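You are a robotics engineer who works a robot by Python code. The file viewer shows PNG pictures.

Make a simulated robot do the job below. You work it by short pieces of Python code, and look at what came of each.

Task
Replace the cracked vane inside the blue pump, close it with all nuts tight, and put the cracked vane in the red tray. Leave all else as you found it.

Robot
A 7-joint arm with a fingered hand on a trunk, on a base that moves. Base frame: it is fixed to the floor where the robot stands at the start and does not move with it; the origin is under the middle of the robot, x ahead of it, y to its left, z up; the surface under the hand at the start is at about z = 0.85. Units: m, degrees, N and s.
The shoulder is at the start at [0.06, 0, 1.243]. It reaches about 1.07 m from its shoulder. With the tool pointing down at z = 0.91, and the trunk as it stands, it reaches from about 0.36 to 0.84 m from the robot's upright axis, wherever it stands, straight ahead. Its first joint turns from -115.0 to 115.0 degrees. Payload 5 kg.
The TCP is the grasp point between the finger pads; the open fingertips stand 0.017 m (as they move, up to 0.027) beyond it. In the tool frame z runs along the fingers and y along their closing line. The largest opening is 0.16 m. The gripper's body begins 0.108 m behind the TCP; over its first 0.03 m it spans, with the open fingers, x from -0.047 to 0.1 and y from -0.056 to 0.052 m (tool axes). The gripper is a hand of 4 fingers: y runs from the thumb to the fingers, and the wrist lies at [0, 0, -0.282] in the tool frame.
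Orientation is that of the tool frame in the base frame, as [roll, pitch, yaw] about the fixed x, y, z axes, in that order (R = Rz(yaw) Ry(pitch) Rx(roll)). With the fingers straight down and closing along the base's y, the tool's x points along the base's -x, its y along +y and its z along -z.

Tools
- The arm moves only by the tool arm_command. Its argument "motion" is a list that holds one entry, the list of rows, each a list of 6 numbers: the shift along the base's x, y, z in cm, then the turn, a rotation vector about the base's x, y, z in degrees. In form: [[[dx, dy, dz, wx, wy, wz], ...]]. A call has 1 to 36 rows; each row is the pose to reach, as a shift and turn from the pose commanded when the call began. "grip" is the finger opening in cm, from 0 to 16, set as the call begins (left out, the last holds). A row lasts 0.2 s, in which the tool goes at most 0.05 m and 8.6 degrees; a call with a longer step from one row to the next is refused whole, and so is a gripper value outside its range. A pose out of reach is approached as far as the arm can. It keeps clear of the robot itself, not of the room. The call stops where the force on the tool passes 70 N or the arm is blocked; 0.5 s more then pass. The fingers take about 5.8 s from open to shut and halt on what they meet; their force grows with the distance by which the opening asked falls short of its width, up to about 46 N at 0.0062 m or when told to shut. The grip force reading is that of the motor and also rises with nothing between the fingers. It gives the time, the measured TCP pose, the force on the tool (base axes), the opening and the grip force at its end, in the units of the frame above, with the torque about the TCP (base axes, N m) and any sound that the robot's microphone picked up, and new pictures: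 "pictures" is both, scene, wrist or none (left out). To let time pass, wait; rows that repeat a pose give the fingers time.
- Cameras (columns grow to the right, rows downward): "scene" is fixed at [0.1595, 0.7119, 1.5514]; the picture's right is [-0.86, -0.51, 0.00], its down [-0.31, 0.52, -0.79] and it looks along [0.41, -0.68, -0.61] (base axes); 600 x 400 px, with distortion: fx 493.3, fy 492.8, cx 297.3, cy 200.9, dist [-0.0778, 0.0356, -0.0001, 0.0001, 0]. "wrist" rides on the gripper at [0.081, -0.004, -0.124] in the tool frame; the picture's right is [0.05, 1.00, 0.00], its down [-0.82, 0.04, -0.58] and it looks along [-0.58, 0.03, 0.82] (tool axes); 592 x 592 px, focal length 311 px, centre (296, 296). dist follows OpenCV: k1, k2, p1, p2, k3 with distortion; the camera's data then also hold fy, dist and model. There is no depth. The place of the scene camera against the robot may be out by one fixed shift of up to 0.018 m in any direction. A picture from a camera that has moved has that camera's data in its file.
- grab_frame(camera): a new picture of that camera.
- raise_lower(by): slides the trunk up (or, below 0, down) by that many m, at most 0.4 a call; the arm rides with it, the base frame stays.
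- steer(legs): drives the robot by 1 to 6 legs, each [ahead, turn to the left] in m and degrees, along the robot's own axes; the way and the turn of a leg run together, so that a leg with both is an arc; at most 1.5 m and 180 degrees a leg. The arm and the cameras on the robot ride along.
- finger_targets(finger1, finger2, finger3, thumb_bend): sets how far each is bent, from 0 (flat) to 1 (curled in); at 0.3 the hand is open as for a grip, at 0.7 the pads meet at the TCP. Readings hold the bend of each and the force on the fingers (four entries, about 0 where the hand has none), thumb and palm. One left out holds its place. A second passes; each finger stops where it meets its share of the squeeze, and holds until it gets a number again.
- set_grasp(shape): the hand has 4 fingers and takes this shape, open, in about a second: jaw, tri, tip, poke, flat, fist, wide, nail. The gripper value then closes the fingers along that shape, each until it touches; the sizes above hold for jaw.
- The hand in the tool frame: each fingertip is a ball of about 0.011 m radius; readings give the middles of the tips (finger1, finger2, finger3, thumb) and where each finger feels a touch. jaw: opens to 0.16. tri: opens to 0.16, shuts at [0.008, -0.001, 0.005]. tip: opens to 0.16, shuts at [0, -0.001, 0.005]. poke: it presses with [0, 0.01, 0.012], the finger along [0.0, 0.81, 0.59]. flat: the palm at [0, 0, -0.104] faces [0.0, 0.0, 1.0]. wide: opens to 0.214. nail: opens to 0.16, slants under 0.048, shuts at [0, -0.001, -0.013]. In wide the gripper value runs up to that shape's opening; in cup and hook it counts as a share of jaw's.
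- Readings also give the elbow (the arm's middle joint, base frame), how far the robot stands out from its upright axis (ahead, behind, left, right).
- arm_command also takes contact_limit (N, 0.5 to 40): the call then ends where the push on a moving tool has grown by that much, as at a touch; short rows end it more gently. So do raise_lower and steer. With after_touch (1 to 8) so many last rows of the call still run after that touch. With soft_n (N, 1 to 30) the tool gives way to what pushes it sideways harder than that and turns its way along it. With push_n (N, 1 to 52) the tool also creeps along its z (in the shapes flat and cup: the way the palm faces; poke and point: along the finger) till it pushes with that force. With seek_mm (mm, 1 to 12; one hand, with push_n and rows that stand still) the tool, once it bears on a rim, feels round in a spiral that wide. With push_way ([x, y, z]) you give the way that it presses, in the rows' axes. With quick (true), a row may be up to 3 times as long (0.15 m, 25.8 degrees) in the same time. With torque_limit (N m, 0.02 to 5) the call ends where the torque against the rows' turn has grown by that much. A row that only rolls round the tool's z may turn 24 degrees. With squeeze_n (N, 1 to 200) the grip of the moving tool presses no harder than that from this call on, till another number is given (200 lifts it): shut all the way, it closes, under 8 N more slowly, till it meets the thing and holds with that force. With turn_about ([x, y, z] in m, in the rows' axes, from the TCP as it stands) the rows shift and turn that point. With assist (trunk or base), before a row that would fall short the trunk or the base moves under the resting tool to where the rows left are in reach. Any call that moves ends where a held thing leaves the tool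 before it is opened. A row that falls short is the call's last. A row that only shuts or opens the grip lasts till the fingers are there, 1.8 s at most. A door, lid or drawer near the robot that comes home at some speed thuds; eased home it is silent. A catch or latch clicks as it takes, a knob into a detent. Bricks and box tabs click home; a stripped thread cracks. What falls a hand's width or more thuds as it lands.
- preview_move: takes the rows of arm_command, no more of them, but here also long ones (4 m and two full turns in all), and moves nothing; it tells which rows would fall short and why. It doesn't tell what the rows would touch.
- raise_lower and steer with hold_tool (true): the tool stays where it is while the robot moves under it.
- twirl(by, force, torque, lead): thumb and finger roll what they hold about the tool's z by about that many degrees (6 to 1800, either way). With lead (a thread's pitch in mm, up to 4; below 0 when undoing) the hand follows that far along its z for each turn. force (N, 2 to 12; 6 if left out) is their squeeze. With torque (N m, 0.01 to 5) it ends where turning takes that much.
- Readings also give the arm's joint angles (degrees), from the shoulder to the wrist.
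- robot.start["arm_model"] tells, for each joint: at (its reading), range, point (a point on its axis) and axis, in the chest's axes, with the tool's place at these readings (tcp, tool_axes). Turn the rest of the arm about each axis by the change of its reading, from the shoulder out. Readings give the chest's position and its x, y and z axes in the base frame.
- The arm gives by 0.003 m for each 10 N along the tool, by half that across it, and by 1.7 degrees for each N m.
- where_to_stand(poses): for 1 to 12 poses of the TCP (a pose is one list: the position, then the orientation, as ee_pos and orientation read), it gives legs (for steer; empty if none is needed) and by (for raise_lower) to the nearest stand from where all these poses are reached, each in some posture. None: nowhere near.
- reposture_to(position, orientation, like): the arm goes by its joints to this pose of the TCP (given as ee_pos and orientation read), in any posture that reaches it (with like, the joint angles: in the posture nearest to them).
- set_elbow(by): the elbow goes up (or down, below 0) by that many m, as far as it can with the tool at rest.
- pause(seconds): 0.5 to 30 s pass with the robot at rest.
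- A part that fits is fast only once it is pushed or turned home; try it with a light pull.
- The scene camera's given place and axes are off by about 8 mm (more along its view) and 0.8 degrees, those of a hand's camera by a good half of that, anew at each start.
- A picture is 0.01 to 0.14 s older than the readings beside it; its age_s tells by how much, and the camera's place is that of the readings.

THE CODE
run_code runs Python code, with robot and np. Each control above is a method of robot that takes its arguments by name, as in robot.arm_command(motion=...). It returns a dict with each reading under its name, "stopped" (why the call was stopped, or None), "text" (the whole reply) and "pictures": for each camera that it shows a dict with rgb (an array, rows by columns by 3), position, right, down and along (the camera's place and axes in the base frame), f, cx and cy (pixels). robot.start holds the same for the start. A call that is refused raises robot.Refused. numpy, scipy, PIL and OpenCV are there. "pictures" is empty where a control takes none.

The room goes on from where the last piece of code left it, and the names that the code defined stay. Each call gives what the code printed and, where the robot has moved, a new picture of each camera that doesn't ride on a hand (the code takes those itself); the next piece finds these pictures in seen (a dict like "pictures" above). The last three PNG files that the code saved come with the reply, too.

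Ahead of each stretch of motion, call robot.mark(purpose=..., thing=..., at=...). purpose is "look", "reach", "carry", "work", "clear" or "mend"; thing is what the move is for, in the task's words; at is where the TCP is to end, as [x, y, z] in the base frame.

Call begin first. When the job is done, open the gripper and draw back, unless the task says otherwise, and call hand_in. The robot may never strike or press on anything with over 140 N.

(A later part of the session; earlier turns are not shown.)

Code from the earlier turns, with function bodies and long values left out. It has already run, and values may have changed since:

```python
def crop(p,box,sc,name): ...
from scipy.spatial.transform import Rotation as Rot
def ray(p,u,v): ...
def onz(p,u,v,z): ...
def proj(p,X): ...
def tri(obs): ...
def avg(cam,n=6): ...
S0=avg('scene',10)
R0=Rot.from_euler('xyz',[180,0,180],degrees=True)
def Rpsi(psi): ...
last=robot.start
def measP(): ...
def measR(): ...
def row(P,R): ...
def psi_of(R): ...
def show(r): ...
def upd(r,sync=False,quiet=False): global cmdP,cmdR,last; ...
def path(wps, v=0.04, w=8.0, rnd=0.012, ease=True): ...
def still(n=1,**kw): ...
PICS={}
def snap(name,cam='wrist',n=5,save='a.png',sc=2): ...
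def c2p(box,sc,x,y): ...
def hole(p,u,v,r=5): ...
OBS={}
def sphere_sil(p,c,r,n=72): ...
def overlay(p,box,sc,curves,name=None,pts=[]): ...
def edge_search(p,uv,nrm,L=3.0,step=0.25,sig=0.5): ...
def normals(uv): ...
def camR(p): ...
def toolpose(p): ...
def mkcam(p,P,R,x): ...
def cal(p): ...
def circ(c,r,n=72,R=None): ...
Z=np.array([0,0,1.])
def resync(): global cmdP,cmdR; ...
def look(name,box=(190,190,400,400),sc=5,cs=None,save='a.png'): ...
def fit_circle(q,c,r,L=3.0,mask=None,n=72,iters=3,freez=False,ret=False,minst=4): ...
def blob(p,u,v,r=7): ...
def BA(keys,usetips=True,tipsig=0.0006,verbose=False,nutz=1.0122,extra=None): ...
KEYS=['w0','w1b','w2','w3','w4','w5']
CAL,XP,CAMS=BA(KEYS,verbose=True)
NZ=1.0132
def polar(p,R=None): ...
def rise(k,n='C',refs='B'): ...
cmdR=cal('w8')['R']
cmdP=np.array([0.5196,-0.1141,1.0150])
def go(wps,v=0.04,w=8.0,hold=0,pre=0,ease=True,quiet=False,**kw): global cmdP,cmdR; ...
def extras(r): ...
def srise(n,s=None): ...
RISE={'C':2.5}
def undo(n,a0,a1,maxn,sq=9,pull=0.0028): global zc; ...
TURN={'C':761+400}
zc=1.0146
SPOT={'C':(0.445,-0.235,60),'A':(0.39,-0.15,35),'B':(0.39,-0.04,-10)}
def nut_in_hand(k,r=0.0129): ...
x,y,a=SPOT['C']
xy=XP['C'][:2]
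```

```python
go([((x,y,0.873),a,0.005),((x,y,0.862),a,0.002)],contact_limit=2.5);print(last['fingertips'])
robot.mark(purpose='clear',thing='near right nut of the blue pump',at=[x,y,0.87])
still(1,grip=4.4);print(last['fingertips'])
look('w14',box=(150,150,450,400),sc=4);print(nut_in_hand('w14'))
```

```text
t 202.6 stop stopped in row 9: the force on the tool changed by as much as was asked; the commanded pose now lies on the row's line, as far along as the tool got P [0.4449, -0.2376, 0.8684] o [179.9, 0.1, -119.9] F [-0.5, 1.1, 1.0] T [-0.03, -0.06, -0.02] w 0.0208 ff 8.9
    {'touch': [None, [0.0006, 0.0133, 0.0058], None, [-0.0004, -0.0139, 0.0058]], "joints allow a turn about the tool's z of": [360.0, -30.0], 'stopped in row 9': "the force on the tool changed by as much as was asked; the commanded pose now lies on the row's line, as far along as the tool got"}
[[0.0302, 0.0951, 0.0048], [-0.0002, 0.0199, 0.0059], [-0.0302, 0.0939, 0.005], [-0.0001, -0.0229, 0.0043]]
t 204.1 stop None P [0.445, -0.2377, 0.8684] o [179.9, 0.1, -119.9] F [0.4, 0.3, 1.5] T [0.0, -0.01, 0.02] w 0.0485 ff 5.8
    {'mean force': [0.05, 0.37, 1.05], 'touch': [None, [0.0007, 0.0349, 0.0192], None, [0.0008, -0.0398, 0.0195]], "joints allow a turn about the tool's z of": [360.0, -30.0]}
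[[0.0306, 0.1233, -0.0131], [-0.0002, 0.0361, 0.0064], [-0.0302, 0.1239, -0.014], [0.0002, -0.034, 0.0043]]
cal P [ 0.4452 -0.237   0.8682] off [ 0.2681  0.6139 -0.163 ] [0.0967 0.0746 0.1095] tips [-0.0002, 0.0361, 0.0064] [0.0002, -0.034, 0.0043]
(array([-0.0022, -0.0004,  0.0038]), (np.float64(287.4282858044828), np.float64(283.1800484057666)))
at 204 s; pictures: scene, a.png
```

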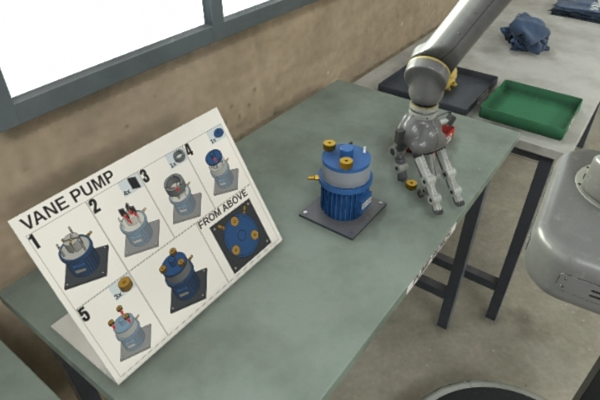

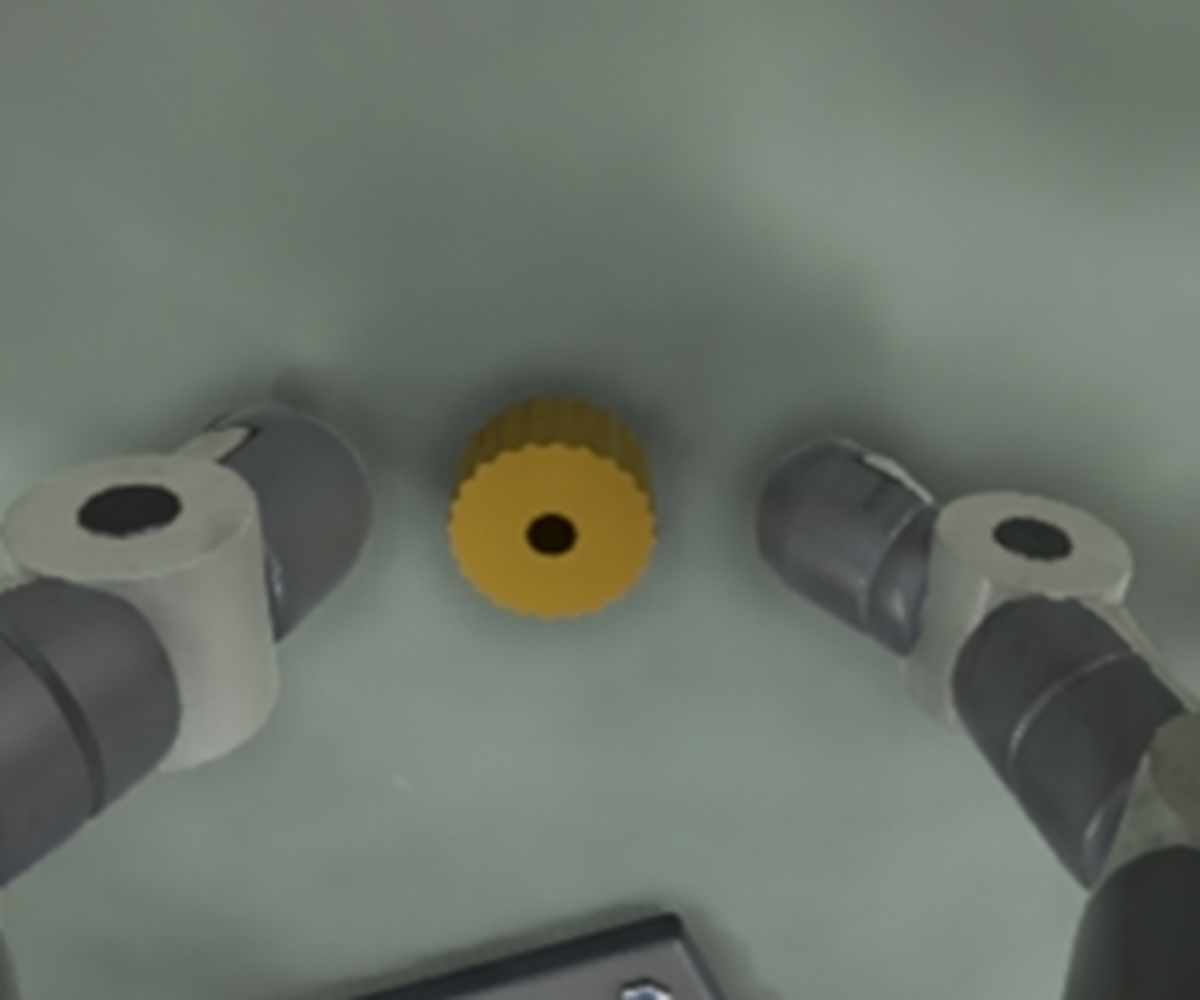

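```python
q=cal('w14');REST={'C':onz(q,287.43,283.18,0.8672)};print(REST)
cmdP=q['P'].copy()+np.array([0,0,-0.0008])
xy=XP['A'][:2]
robot.mark(purpose='reach',thing='far nut of the blue pump',at=[*xy,NZ])
go([((x,y,0.91),a,0.025),((0.47,-0.21,1.04),25),((0.56,-0.11,1.065),-35),((*xy,1.05),-50),((*xy,1.033),-50,0.015)],grip=4.2)
look('w15');
```

```text
{'C': array([ 0.4457, -0.2368,  0.8672])}
t 204.8 stop stopped in row 2: the held thing left the tool; the commanded pose is now the measured one P [0.4429, -0.2337, 0.8861] o [-180.0, 0.1, -119.9] F [-0.6, -0.3, 0.5] T [0.01, -0.03, 0.02] w 0.0404 ff 0.0
    {"joints allow a turn about the tool's z of": [360.0, -30.0], 'stopped in row 2': 'the held thing left the tool; the commanded pose is now the measured one'}
cal P [ 0.4429 -0.2342  0.886 ] off [-0.015  -0.4534 -0.124 ] [  0.0699  -0.1172 110.1458] tips [0.0, 0.0297, 0.0056] [0.0001, -0.0316, 0.0043]
at 205 s; pictures: scene, a.png
```

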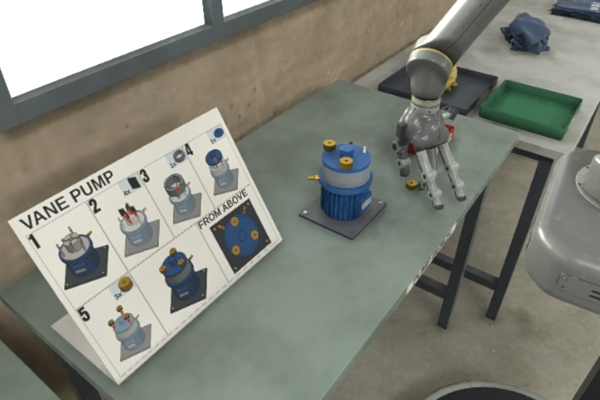

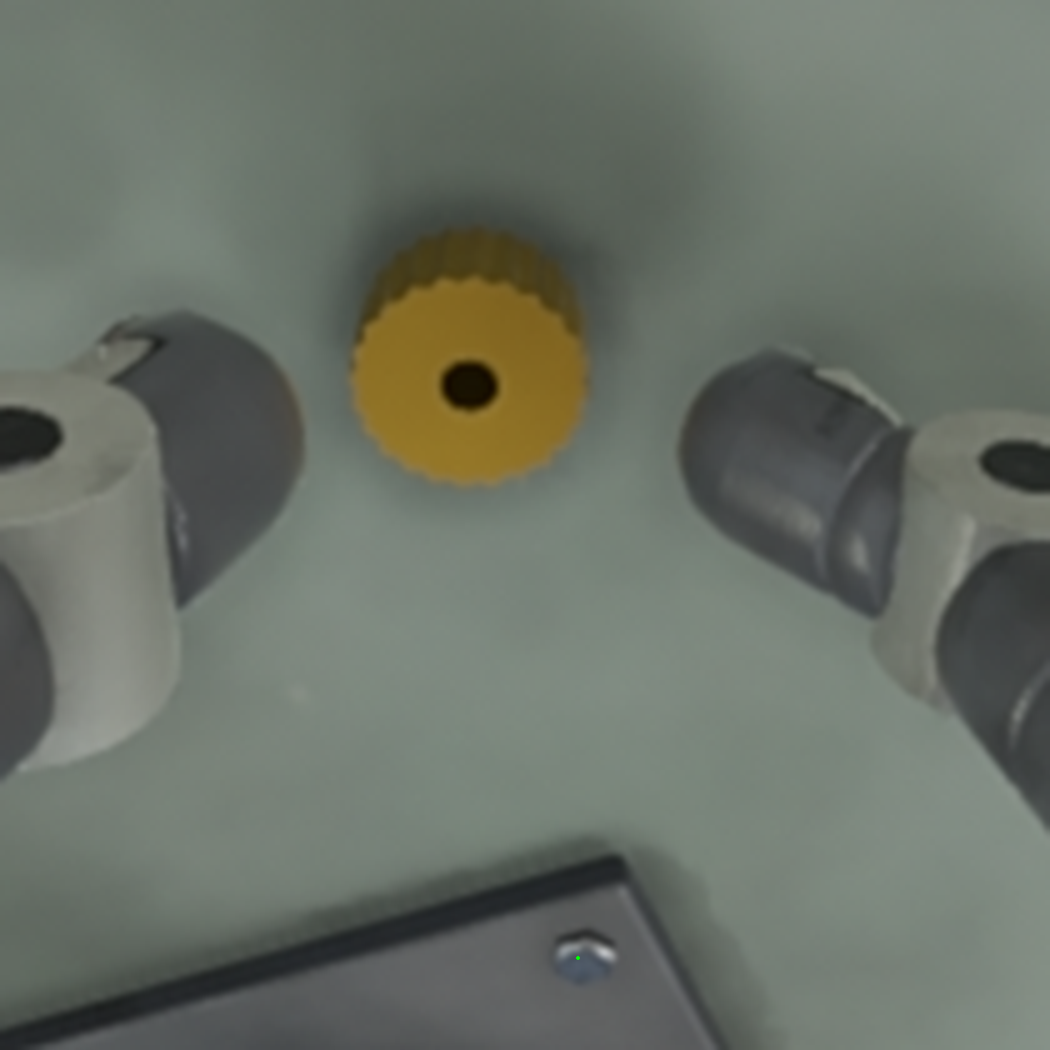

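```python
def go(wps,v=0.04,w=8.0,hold=0,pre=0,ease=True,quiet=False,**kw):
    global cmdP,cmdR
    rows,P,R=path(wps,v,w,ease=ease)
    rows=np.vstack([np.zeros((pre,6)),rows]+[rows[-1:]]*hold)
    r=robot.arm_command(motion=[np.round(rows,4).tolist()],**kw)
    P0,Rs=cmdP.copy(),cmdR;cmdP=P.copy();cmdR=R
    upd(r,quiet=quiet)
    if r['stopped'] and "row's line" in r['stopped']:
        X=np.vstack([np.zeros(6),rows]);t=np.linspace(0,len(X)-1,2000);Y=np.stack([np.interp(t,np.arange(len(X)),X[:,i]) for i in range(6)],1)
        m=np.concatenate([(measP()-P0)*100,(measR()*Rs.inv()).as_rotvec(degrees=True)]);i=np.argmin((((Y-m)*[1,1,1,.3,.3,.3])**2).sum(1))
        cmdP=P0+Y[i,:3]/100;cmdR=Rot.from_rotvec(Y[i,3:],degrees=True)*Rs
    elif r['stopped']: cmdP=measP();cmdR=measR()
    elif 'push_n' in kw or 'soft_n' in kw: cmdP=measP()
    return r
cmdR=measR()
go([((0.445,-0.234,0.91),a,0.03),((0.47,-0.21,1.04),25),((0.56,-0.11,1.065),-35),((*xy,1.05),-50),((*xy,1.033),-50,0.015)])
look('w15',box=(170,130,420,380));
```

```text
t 208.7 stop None P [0.5865, -0.0836, 1.0321] o [-179.9, -0.2, 130.1] F [0.2, 0.2, -1.1] T [-0.01, -0.03, 0.06] w 0.0417 ff 0.1
    {"joints allow a turn about the tool's z of": [340.0, -140.0]}
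cal P [ 0.5868 -0.0829  1.0319] off [-0.5462 -1.4347 -1.0888] [0.1304 0.1485 0.128 ] tips [0.0001, 0.0328, 0.0061] [0.0002, -0.0328, 0.0043]
at 209 s; pictures: scene, a.png
```

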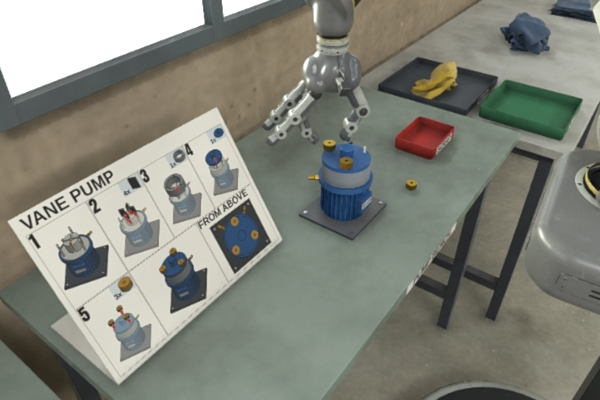

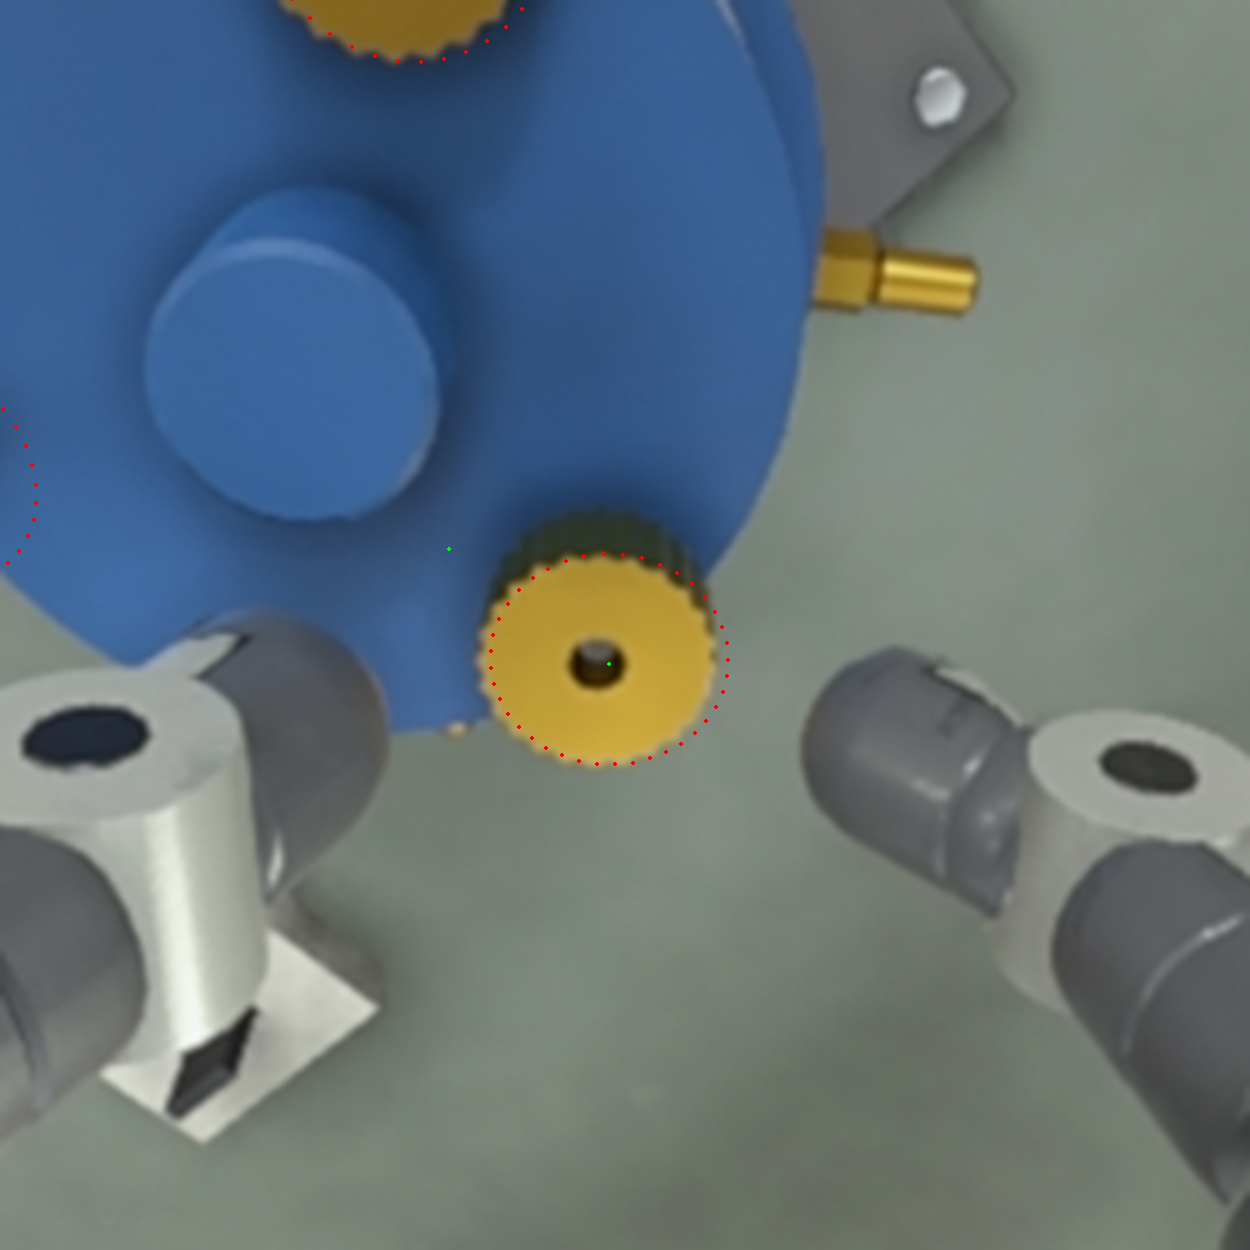

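```python
q=cal('w15');OBS['w15']={n:tuple(proj(q,fit_circle(q,XP[n],0.013,L=4)[0])[0]) for n in 'AB'}
OBS['w15'].update({n:c2p((170,130),5,*xy_) for n,xy_ in dict(h2=(380,1008),h4=(203,1143)).items()}); print(proj(q,np.array([XP[n] for n in('h1','h2','h3','h4')])),OBS['w15'])
OBS['w15']['h3']=OBS['w15'].pop('h2')
KEYS.append('w15');CAL,XP,CAMS=BA(KEYS,verbose=True);O=(XP['A']+XP['B']+XP['C'])/3
q=CAMS['w15'];print(q['P']-cmdP)
```

```text
[[183.0908 339.5712]
 [217.7522 310.0573]
 [245.9362 330.8225]
 [210.5718 357.7013]] {'A': (np.float64(288.8759860421464), np.float64(262.46715794929116)), 'B': (np.float64(247.22513505696136), np.float64(106.86485184565225)), 'h2': (245.6, 331.2), 'h4': (210.2, 358.2)}
cost 66.58057186145076 dof 193 cam [ 1.9309  4.8091 -5.0167] [ 0.3841 -0.3707  0.1692] sd [0.3765 0.3391 0.5253] [0.0757 0.0778 0.0939] rad [0.0104 0.0124]
A [ 0.5865 -0.0818  1.0117] [0.2457 0.2483 0.4287]
B [ 0.5254 -0.0397  1.0116] [0.2437 0.3061 0.4332]
C [ 0.5195 -0.1136  1.0117] [0.2149 0.2155 0.4377]
L1 [ 0.4431 -0.4     0.8789] [0.7537 0.6426 1.355 ]
L2 [ 0.4417 -0.3996  0.8579] [0.7765 0.6681 1.4576]
b1 [ 0.4801 -0.1373  0.8611] [0.3628 0.3354 0.8922]
b2 [ 0.5974 -0.1465  0.8611] [0.4151 0.3082 0.8934]
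b3 [ 0.4901 -0.0098  0.8612] [0.334  0.4915 0.8932]
h1 [ 0.6123 -0.3188  0.8662] [0.5752 0.5763 0.8961]
h2 [ 0.6176 -0.2489  0.8662] [0.5592 0.4867 0.9004]
h3 [ 0.6624 -0.252   0.8662] [0.5688 0.5297 0.8979]
h4 [ 0.6568 -0.3224  0.8662] [0.6201 0.6418 0.8983]
[[ 0.1357  0.0681  0.201   0.8083 -1.4689  0.9367]
 [-0.0037 -0.1271 -0.227   0.1047  0.9783 -1.3286]
 [ 0.0364 -0.1674  0.2793  0.6121  0.1911 -0.0818]
 [ 0.1383 -0.3247  0.0383 -0.7947  0.1054 -0.4381]
 [-0.3188 -0.3439 -0.1612 -0.0425 -0.5499 -0.3295]
 [-0.1097  0.8424  0.2663 -0.5647 -0.3369  0.6056]
 [ 0.1218  0.0527 -0.2692  0.2944  0.6359  0.0168]]
[[ 0.2592  0.1885  0.2436]
 [ 0.3512  0.5776 -0.2025]
 [ 0.2442 -0.1683  0.0936]
 [-0.2199 -0.0507 -0.1016]
 [-0.0144  0.355   0.0674]
 [-0.6499  0.0575 -0.4066]]
[-0.0004 -0.0014 -0.0014]
at 209 s; pictures: none, as the robot has not moved
```

```python
cmdP=cmdP+np.array([-0.4,-1.2,-0.9])*1e-3;xy=XP['A'][:2]
go([((*xy,1.028),-45,0.01),((*xy,NZ),-45,0.008)]);look('w16',save='b.png')
robot.mark(purpose='work',thing='far nut of the blue pump',at=[*xy,NZ+0.005])
if np.linalg.norm(last['wrist_force'])<4:
    still(1,grip=0,squeeze_n=25)
    for a in(-40,-35,-30): go([((*xy,NZ),a)],ease=False)
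    look('w17');print(last['fingertips'])
```

```text
t 209.7 stop None P [0.5867, -0.0826, 1.0116] o [180.0, -0.2, 135.1] F [-0.3, 0.1, 0.6] T [0.0, -0.01, 0.01] w 0.0417 ff 0.1
    {"joints allow a turn about the tool's z of": [340.0, -140.0]}
cal P [ 0.5876 -0.0816  1.0122] off [ 1.0984  0.1893 -0.9681] [0.1077 0.1281 0.072 ] tips [0.0001, 0.0328, 0.0061] [0.0002, -0.0328, 0.0043]
t 211.4 stop None P [0.587, -0.0818, 1.0122] o [179.9, -0.2, 135.1] F [1.1, 0.5, -0.7] T [0.01, -0.05, 0.03] w 0.0222 ff 25.2
    {'mean force': [0.43, 0.23, 0.13], 'touch': [None, [-0.0008, 0.0131, 0.0054], None, [0.0005, -0.0135, 0.003]], "joints allow a turn about the tool's z of": [340.0, -140.0]}
t 212.6 stop None P [0.5869, -0.0818, 1.0127] o [179.7, -0.3, 140.0] F [1.2, 1.3, -3.1] T [0.05, -0.05, 0.0] w 0.0218 ff 25.2
    {'touch': [None, [-0.0016, 0.0133, 0.0064], None, [0.0007, -0.0136, 0.003]], "joints allow a turn about the tool's z of": [350.0, -130.0]}
t 213.1 stop None P [0.5871, -0.0818, 1.0127] o [179.7, -0.3, 144.7] F [-1.0, 1.0, -2.8] T [0.03, -0.01, 0.05] w 0.0217 ff 25.0
    {'touch': [None, [-0.0012, 0.0131, 0.0062], None, [0.0013, -0.0125, 0.0028]], "joints allow a turn about the tool's z of": [350.0, -130.0]}
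t 213.7 stop None P [0.587, -0.0807, 1.0132] o [179.8, 0.0, 150.2] F [-1.4, 0.3, -3.5] T [0.07, -0.01, 0.0] w 0.0218 ff 24.8
    {'touch': [None, [-0.0011, 0.0129, 0.0058], None, [0.0014, -0.0135, 0.0026]], "joints allow a turn about the tool's z of": [360.0, -120.0]}
cal P [ 0.5868 -0.0811  1.0131] off [ 0.2789  0.6913 -0.0848] [ 0.1786 -0.1146  0.2494] tips [-0.0005, 0.0198, 0.0061] [-0.0005, -0.0219, 0.0039]
[[0.0293, 0.0947, 0.0046], [-0.0005, 0.0198, 0.0061], [-0.0298, 0.0958, 0.0044], [-0.0005, -0.0219, 0.0039]]
at 214 s; pictures: scene, b.png, a.png
```

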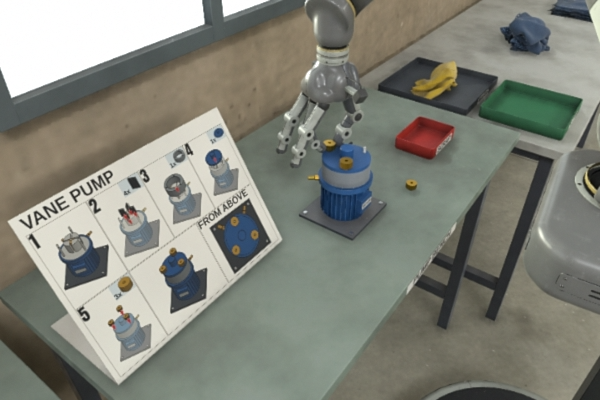

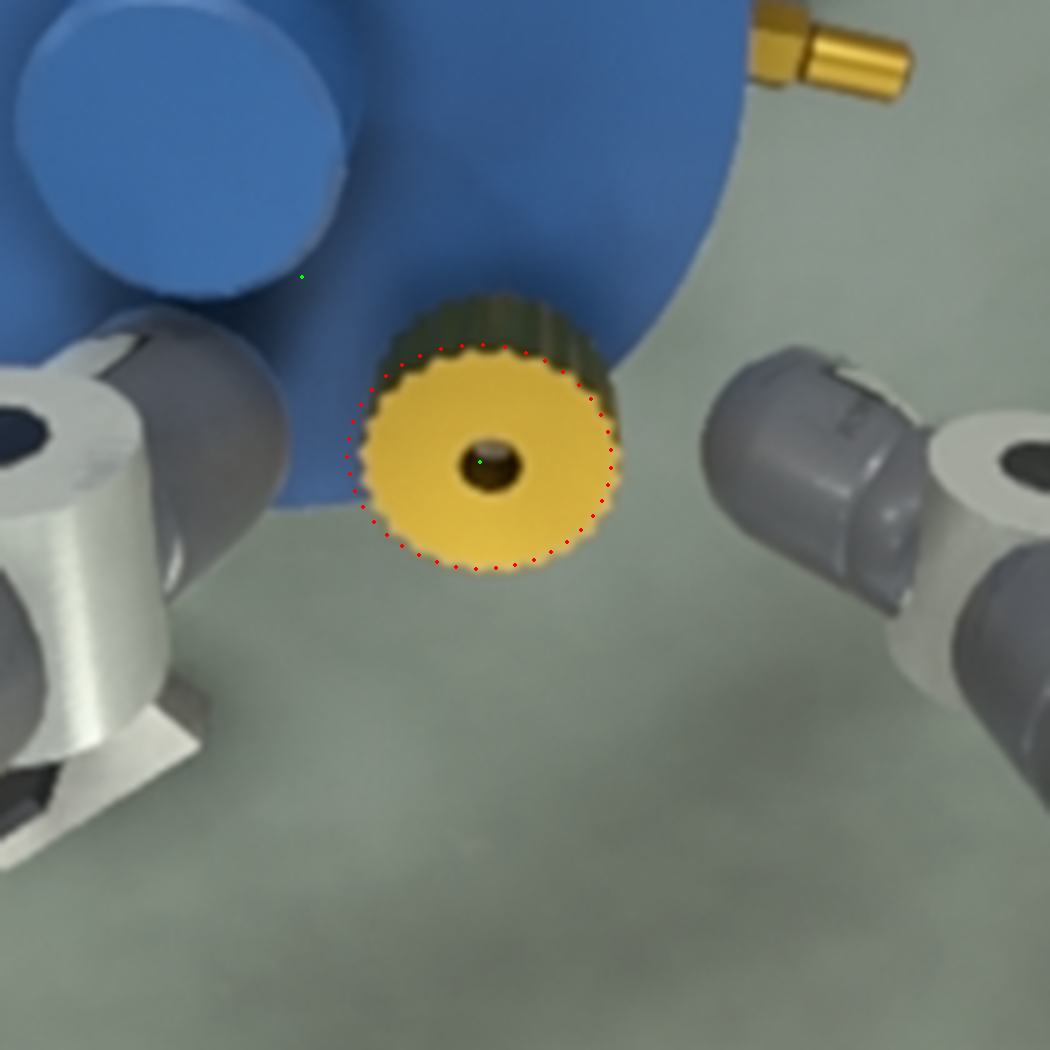

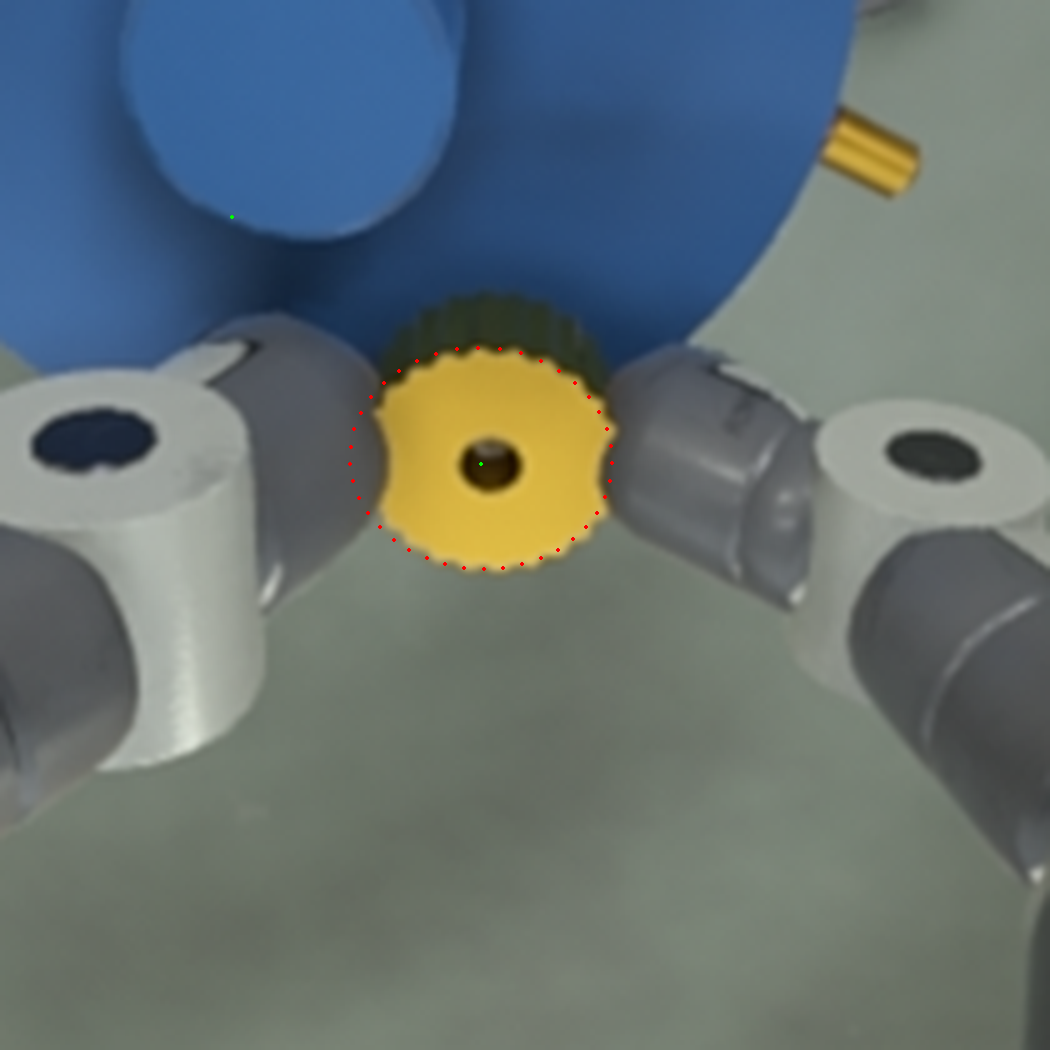

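```python
go([((*xy,NZ),40)],w=22,squeeze_n=9);TURN['A']=85;zc=NZ-0.0004
undo('A',-45,40,20)
look('w18');print(TURN);RISE['A']=5;print(srise('A'))
```

```text
t 215.1 stop None P [0.5866, -0.0812, 1.0135] o [-179.9, 0.0, -139.9] F [-1.0, -0.5, -0.5] T [0.04, 0.0, -0.05] w 0.0205 ff 9.5
    {'touch': [None, [-0.0007, 0.0122, 0.0059], None, [0.0001, -0.0121, 0.0048]], "joints allow a turn about the tool's z of": [360.0, -50.0]}
0 220.7 1.0128 [0.5867, -0.0812, 1.0147] [0.01, 1.74, -2.45] -0.03 0.0202 9.0 {}
1 226.8 1.013 [0.5871, -0.0824, 1.0142] [-1.52, 0.68, -3.45] 0.02 0.0193 8.3 {}
2 232.7 1.0133 [0.5863, -0.0816, 1.0138] [-0.43, 0.51, -3.29] -0.03 0.0223 8.9 {}
3 238.2 1.0135 [0.5876, -0.0812, 1.014] [-1.26, 0.89, -3.27] 0.0 0.0213 9.2 {}
4 243.9 1.0137 [0.5857, -0.0824, 1.0149] [0.32, -1.35, -5.45] -0.01 0.0209 9.1 {}
5 250.2 1.014 [0.5866, -0.083, 1.015] [-2.81, 0.09, -2.6] 0.0 0.02 8.8 {}
6 255.8 1.0142 [0.5875, -0.0824, 1.0147] [-1.16, -0.2, -3.96] -0.01 0.0194 8.6 {}
7 261.6 1.0145 [0.5862, -0.0818, 1.0152] [0.89, 1.21, -3.58] -0.02 0.0206 9.3 {}
8 267.3 1.0147 [0.587, -0.0829, 1.0146] [-0.36, 0.39, -4.7] -0.04 0.0219 8.7 {}
9 272.9 1.0149 [0.5851, -0.0816, 1.0147] [-1.76, 0.2, -3.99] -0.01 0.02 9.2 {}
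10 279.0 1.0152 [0.5867, -0.0816, 1.0159] [-0.2, 0.14, -3.38] -0.03 0.0203 9.1 {}
11 284.7 1.0154 [0.5858, -0.0834, 1.0162] [-1.97, 2.26, -2.9] -0.03 0.0187 9.6 {}
12 291.2 1.0156 [0.5873, -0.0812, 1.0178] [0.15, -0.96, -4.31] 0.0 0.0199 9.0 {}
13 297.3 1.0159 [0.5878, -0.081, 1.0159] [1.81, 1.93, -3.81] 0.0 0.0185 8.8 {}
14 303.8 1.0161 [0.5868, -0.0824, 1.0159] [-0.03, 1.12, -3.89] -0.04 0.0198 9.5 {}
15 309.9 1.0163 [0.5879, -0.0812, 1.0161] [1.34, 0.82, -4.83] -0.02 0.0202 9.3 {}
16 315.8 1.0166 [0.5854, -0.0824, 1.0187] [-0.54, -0.17, 0.06] 0.01 0.0202 9.4 {}
t 315.8 stop None P [0.5854, -0.0824, 1.0187] o [180.0, -0.2, -139.9] F [-0.6, -0.2, -0.7] T [0.02, 0.0, 0.01] w 0.0202 ff 9.4
    {'mean force': [-0.54, -0.17, 0.06], 'touch': [None, [0.0001, 0.0121, 0.0058], None, [-0.0014, -0.0131, 0.0038]], "joints allow a turn about the tool's z of": [360.0, -50.0]}
cal P [ 0.5867 -0.0821  1.0185] off [ 0.1635 -0.375  -0.8591] [-0.0396  0.2173  0.0858] tips [-0.0008, 0.0214, 0.0065] [0.0006, -0.0229, 0.004]
{'C': 1481, 'A': 1530}
7.32184917904896
at 316 s; pictures: scene, a.png
```

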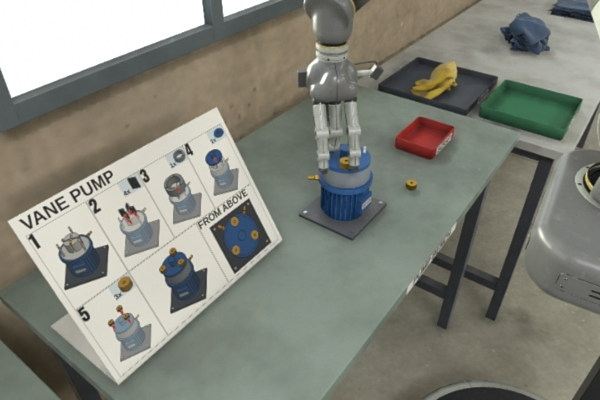

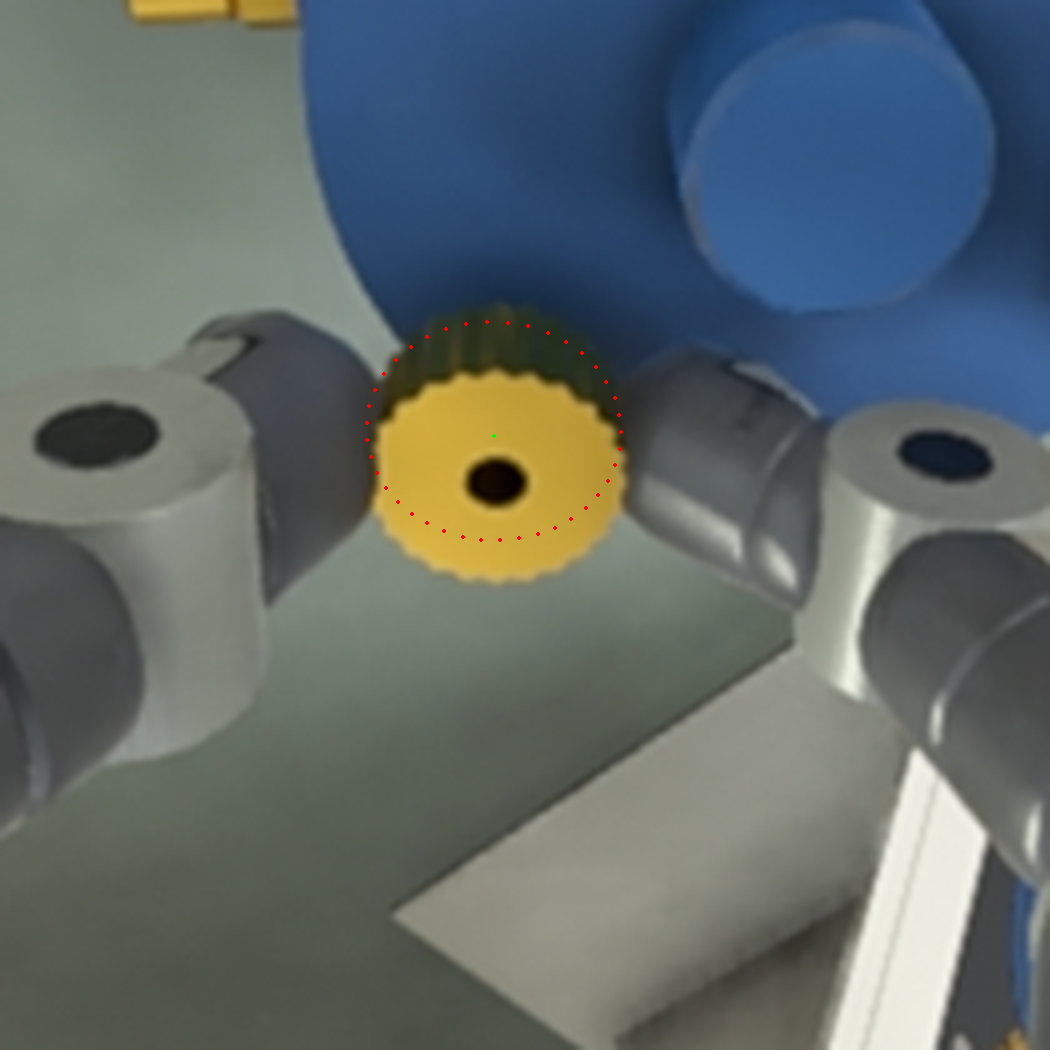

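```python
x,y,a=SPOT['A']
robot.mark(purpose='carry',thing='far nut of the blue pump',at=[x,y,0.869])
r=go([((*xy,1.036),40,0.008),((0.58,-0.085,1.055),40,0.025),((0.43,-0.14,1.05),a),((x,y,0.99),a),((x,y,0.882),a)])
look('w19',box=(150,150,450,400),sc=4,save='b.png')
if not r['stopped']:
    r=go([((x,y,0.873),a,0.005),((x,y,0.864),a,0.002)],contact_limit=2.5)
    look('w20',box=(150,150,450,400),sc=4)
```

```text
t 318.8 stop None P [0.389, -0.1507, 0.8825] o [179.9, 0.0, -145.2] F [0.1, -0.1, -0.3] T [-0.05, -0.04, 0.01] w 0.0202 ff 8.7
    {'touch': [None, [0.0006, 0.0136, 0.0064], None, [-0.0013, -0.0129, 0.0035]], "joints allow a turn about the tool's z of": [360.0, -70.0]}
cal P [ 0.3893 -0.1507  0.8818] off [-0.7277 -0.7031 -0.1917] [ 0.1138  0.0735 -0.1689] tips [-0.0008, 0.0214, 0.0065] [0.0006, -0.0229, 0.004]
t 320.4 stop stopped in row 6: the force on the tool changed by as much as was asked; the commanded pose now lies on the row's line, as far along as the tool got P [0.3893, -0.1513, 0.8686] o [180.0, 0.0, -145.2] F [-0.6, 0.6, 1.3] T [-0.01, 0.02, -0.01] w 0.0202 ff 9.5
    {'touch': [None, [0.0, 0.0129, 0.0058], None, [-0.0016, -0.014, 0.0055]], "joints allow a turn about the tool's z of": [360.0, -80.0], 'stopped in row 6': "the force on the tool changed by as much as was asked; the commanded pose now lies on the row's line, as far along as the tool got"}
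cal P [ 0.3904 -0.1512  0.8683] off [ 0.3741 -1.2132 -0.3205] [ 0.079   0.0058 -0.1195] tips [-0.0008, 0.0214, 0.0065] [-0.0001, -0.0214, 0.0045]
at 320 s; pictures: scene, b.png, a.png
```

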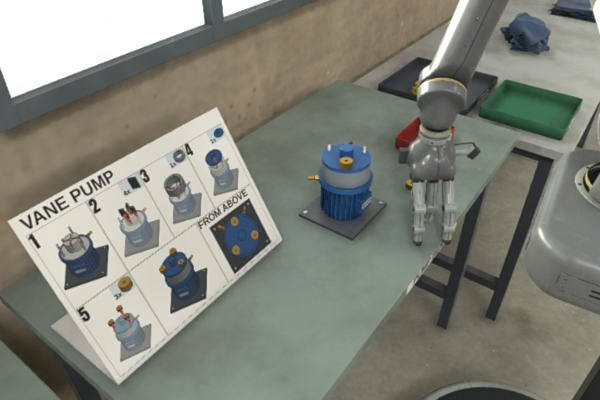

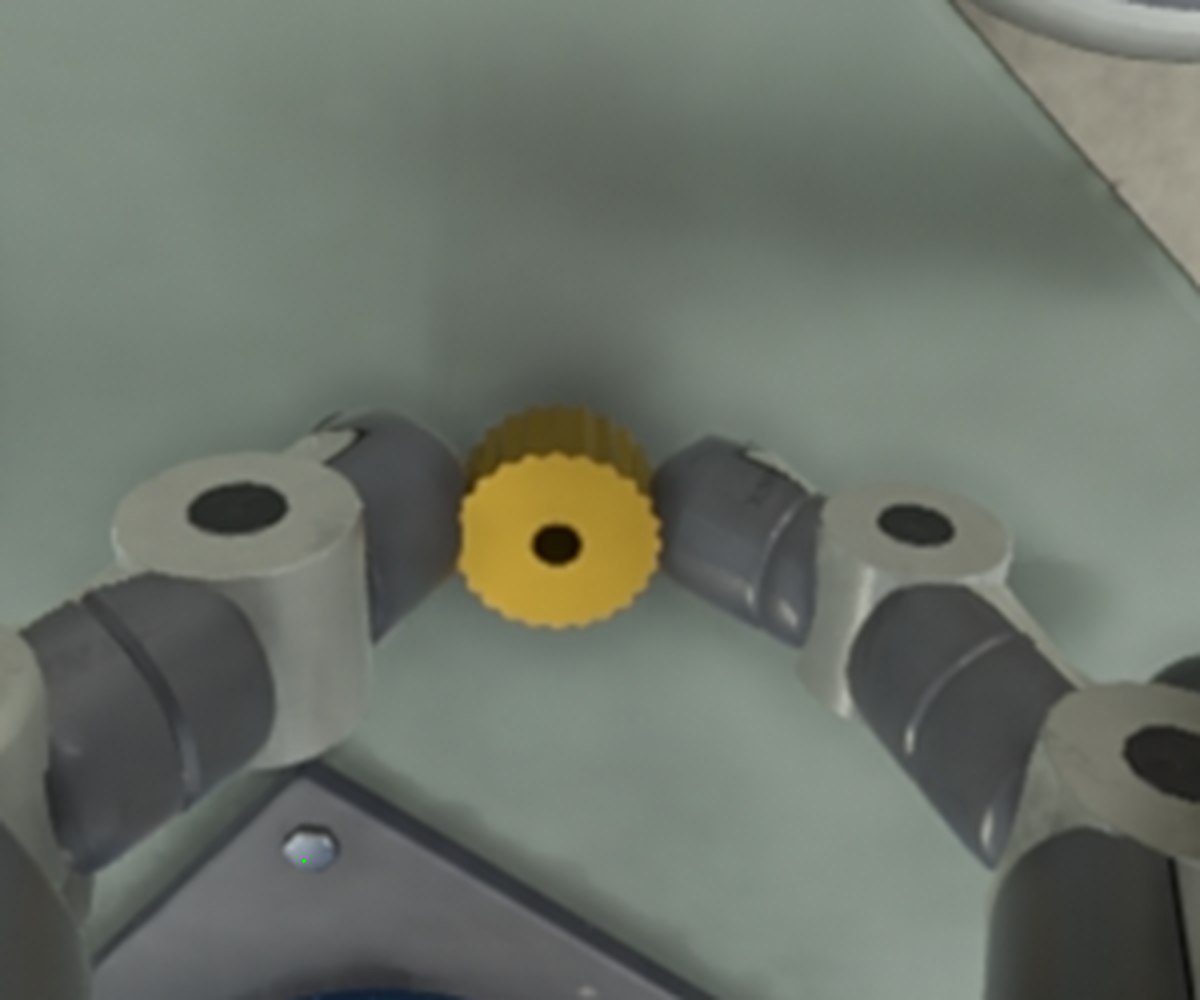

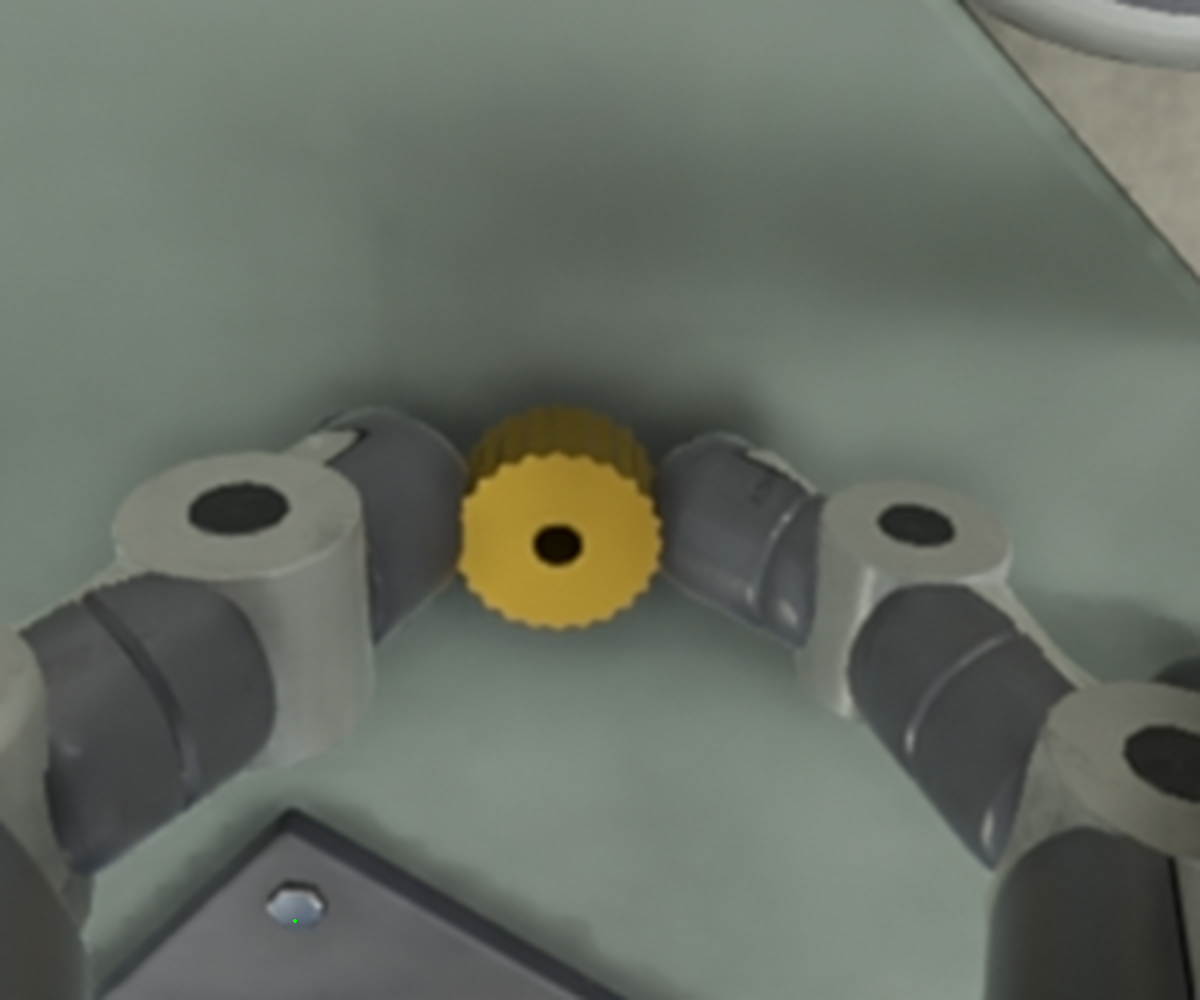

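```python
robot.mark(purpose='clear',thing='far nut of the blue pump',at=[x,y,0.87])
go([(cmdP+Z*0.001,a)],grip=4.2,ease=False,hold=2)
q=look('w21',save='b.png');h=hole(q,*hole(q,288,283,11),8);REST['A']=onz(q,*h,0.8672);print(h,REST)
xy=XP['B'][:2]
robot.mark(purpose='reach',thing='near left nut of the blue pump',at=[*xy,NZ])
go([((x,y,0.91),a,0.025),((0.41,-0.125,1.05),-20),((0.50,-0.055,1.065),-88),((*xy,1.05),-105),((*xy,1.033),-105,0.015)])
look('w22',box=(170,130,420,380));
```

```text
t 321.5 stop None P [0.3889, -0.1493, 0.8688] o [180.0, 0.0, -145.2] F [0.2, 0.3, 0.8] T [0.03, 0.01, 0.01] w 0.0393 ff 0.2
    {'mean force': [0.01, -0.21, 0.67], "joints allow a turn about the tool's z of": [360.0, -80.0]}
cal P [ 0.3896 -0.1501  0.869 ] off [-0.398  -0.1043 -0.6484] [ 0.0246  0.0135 -0.0878] tips [0.0001, 0.0306, 0.0067] [-0.0008, -0.0329, 0.0035]
(np.float64(289.76611904565345), np.float64(284.0774374638818)) {'C': array([ 0.4457, -0.2368,  0.8672]), 'A': array([ 0.3899, -0.1484,  0.8672])}
t 326.4 stop None P [0.525, -0.0397, 1.0318] o [180.0, -0.1, 74.9] F [-0.2, 0.4, 0.4] T [-0.01, -0.01, 0.0] w 0.0414 ff 0.0
    {"joints allow a turn about the tool's z of": [290.0, -200.0]}
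cal P [ 0.5252 -0.0395  1.0322] off [-0.2039  0.1382 -0.8025] [ 0.1319 -0.0769 -0.1011] tips [-0.0005, 0.0325, 0.0074] [-0.0004, -0.034, 0.004]
at 326 s; pictures: scene, b.png, a.png
```

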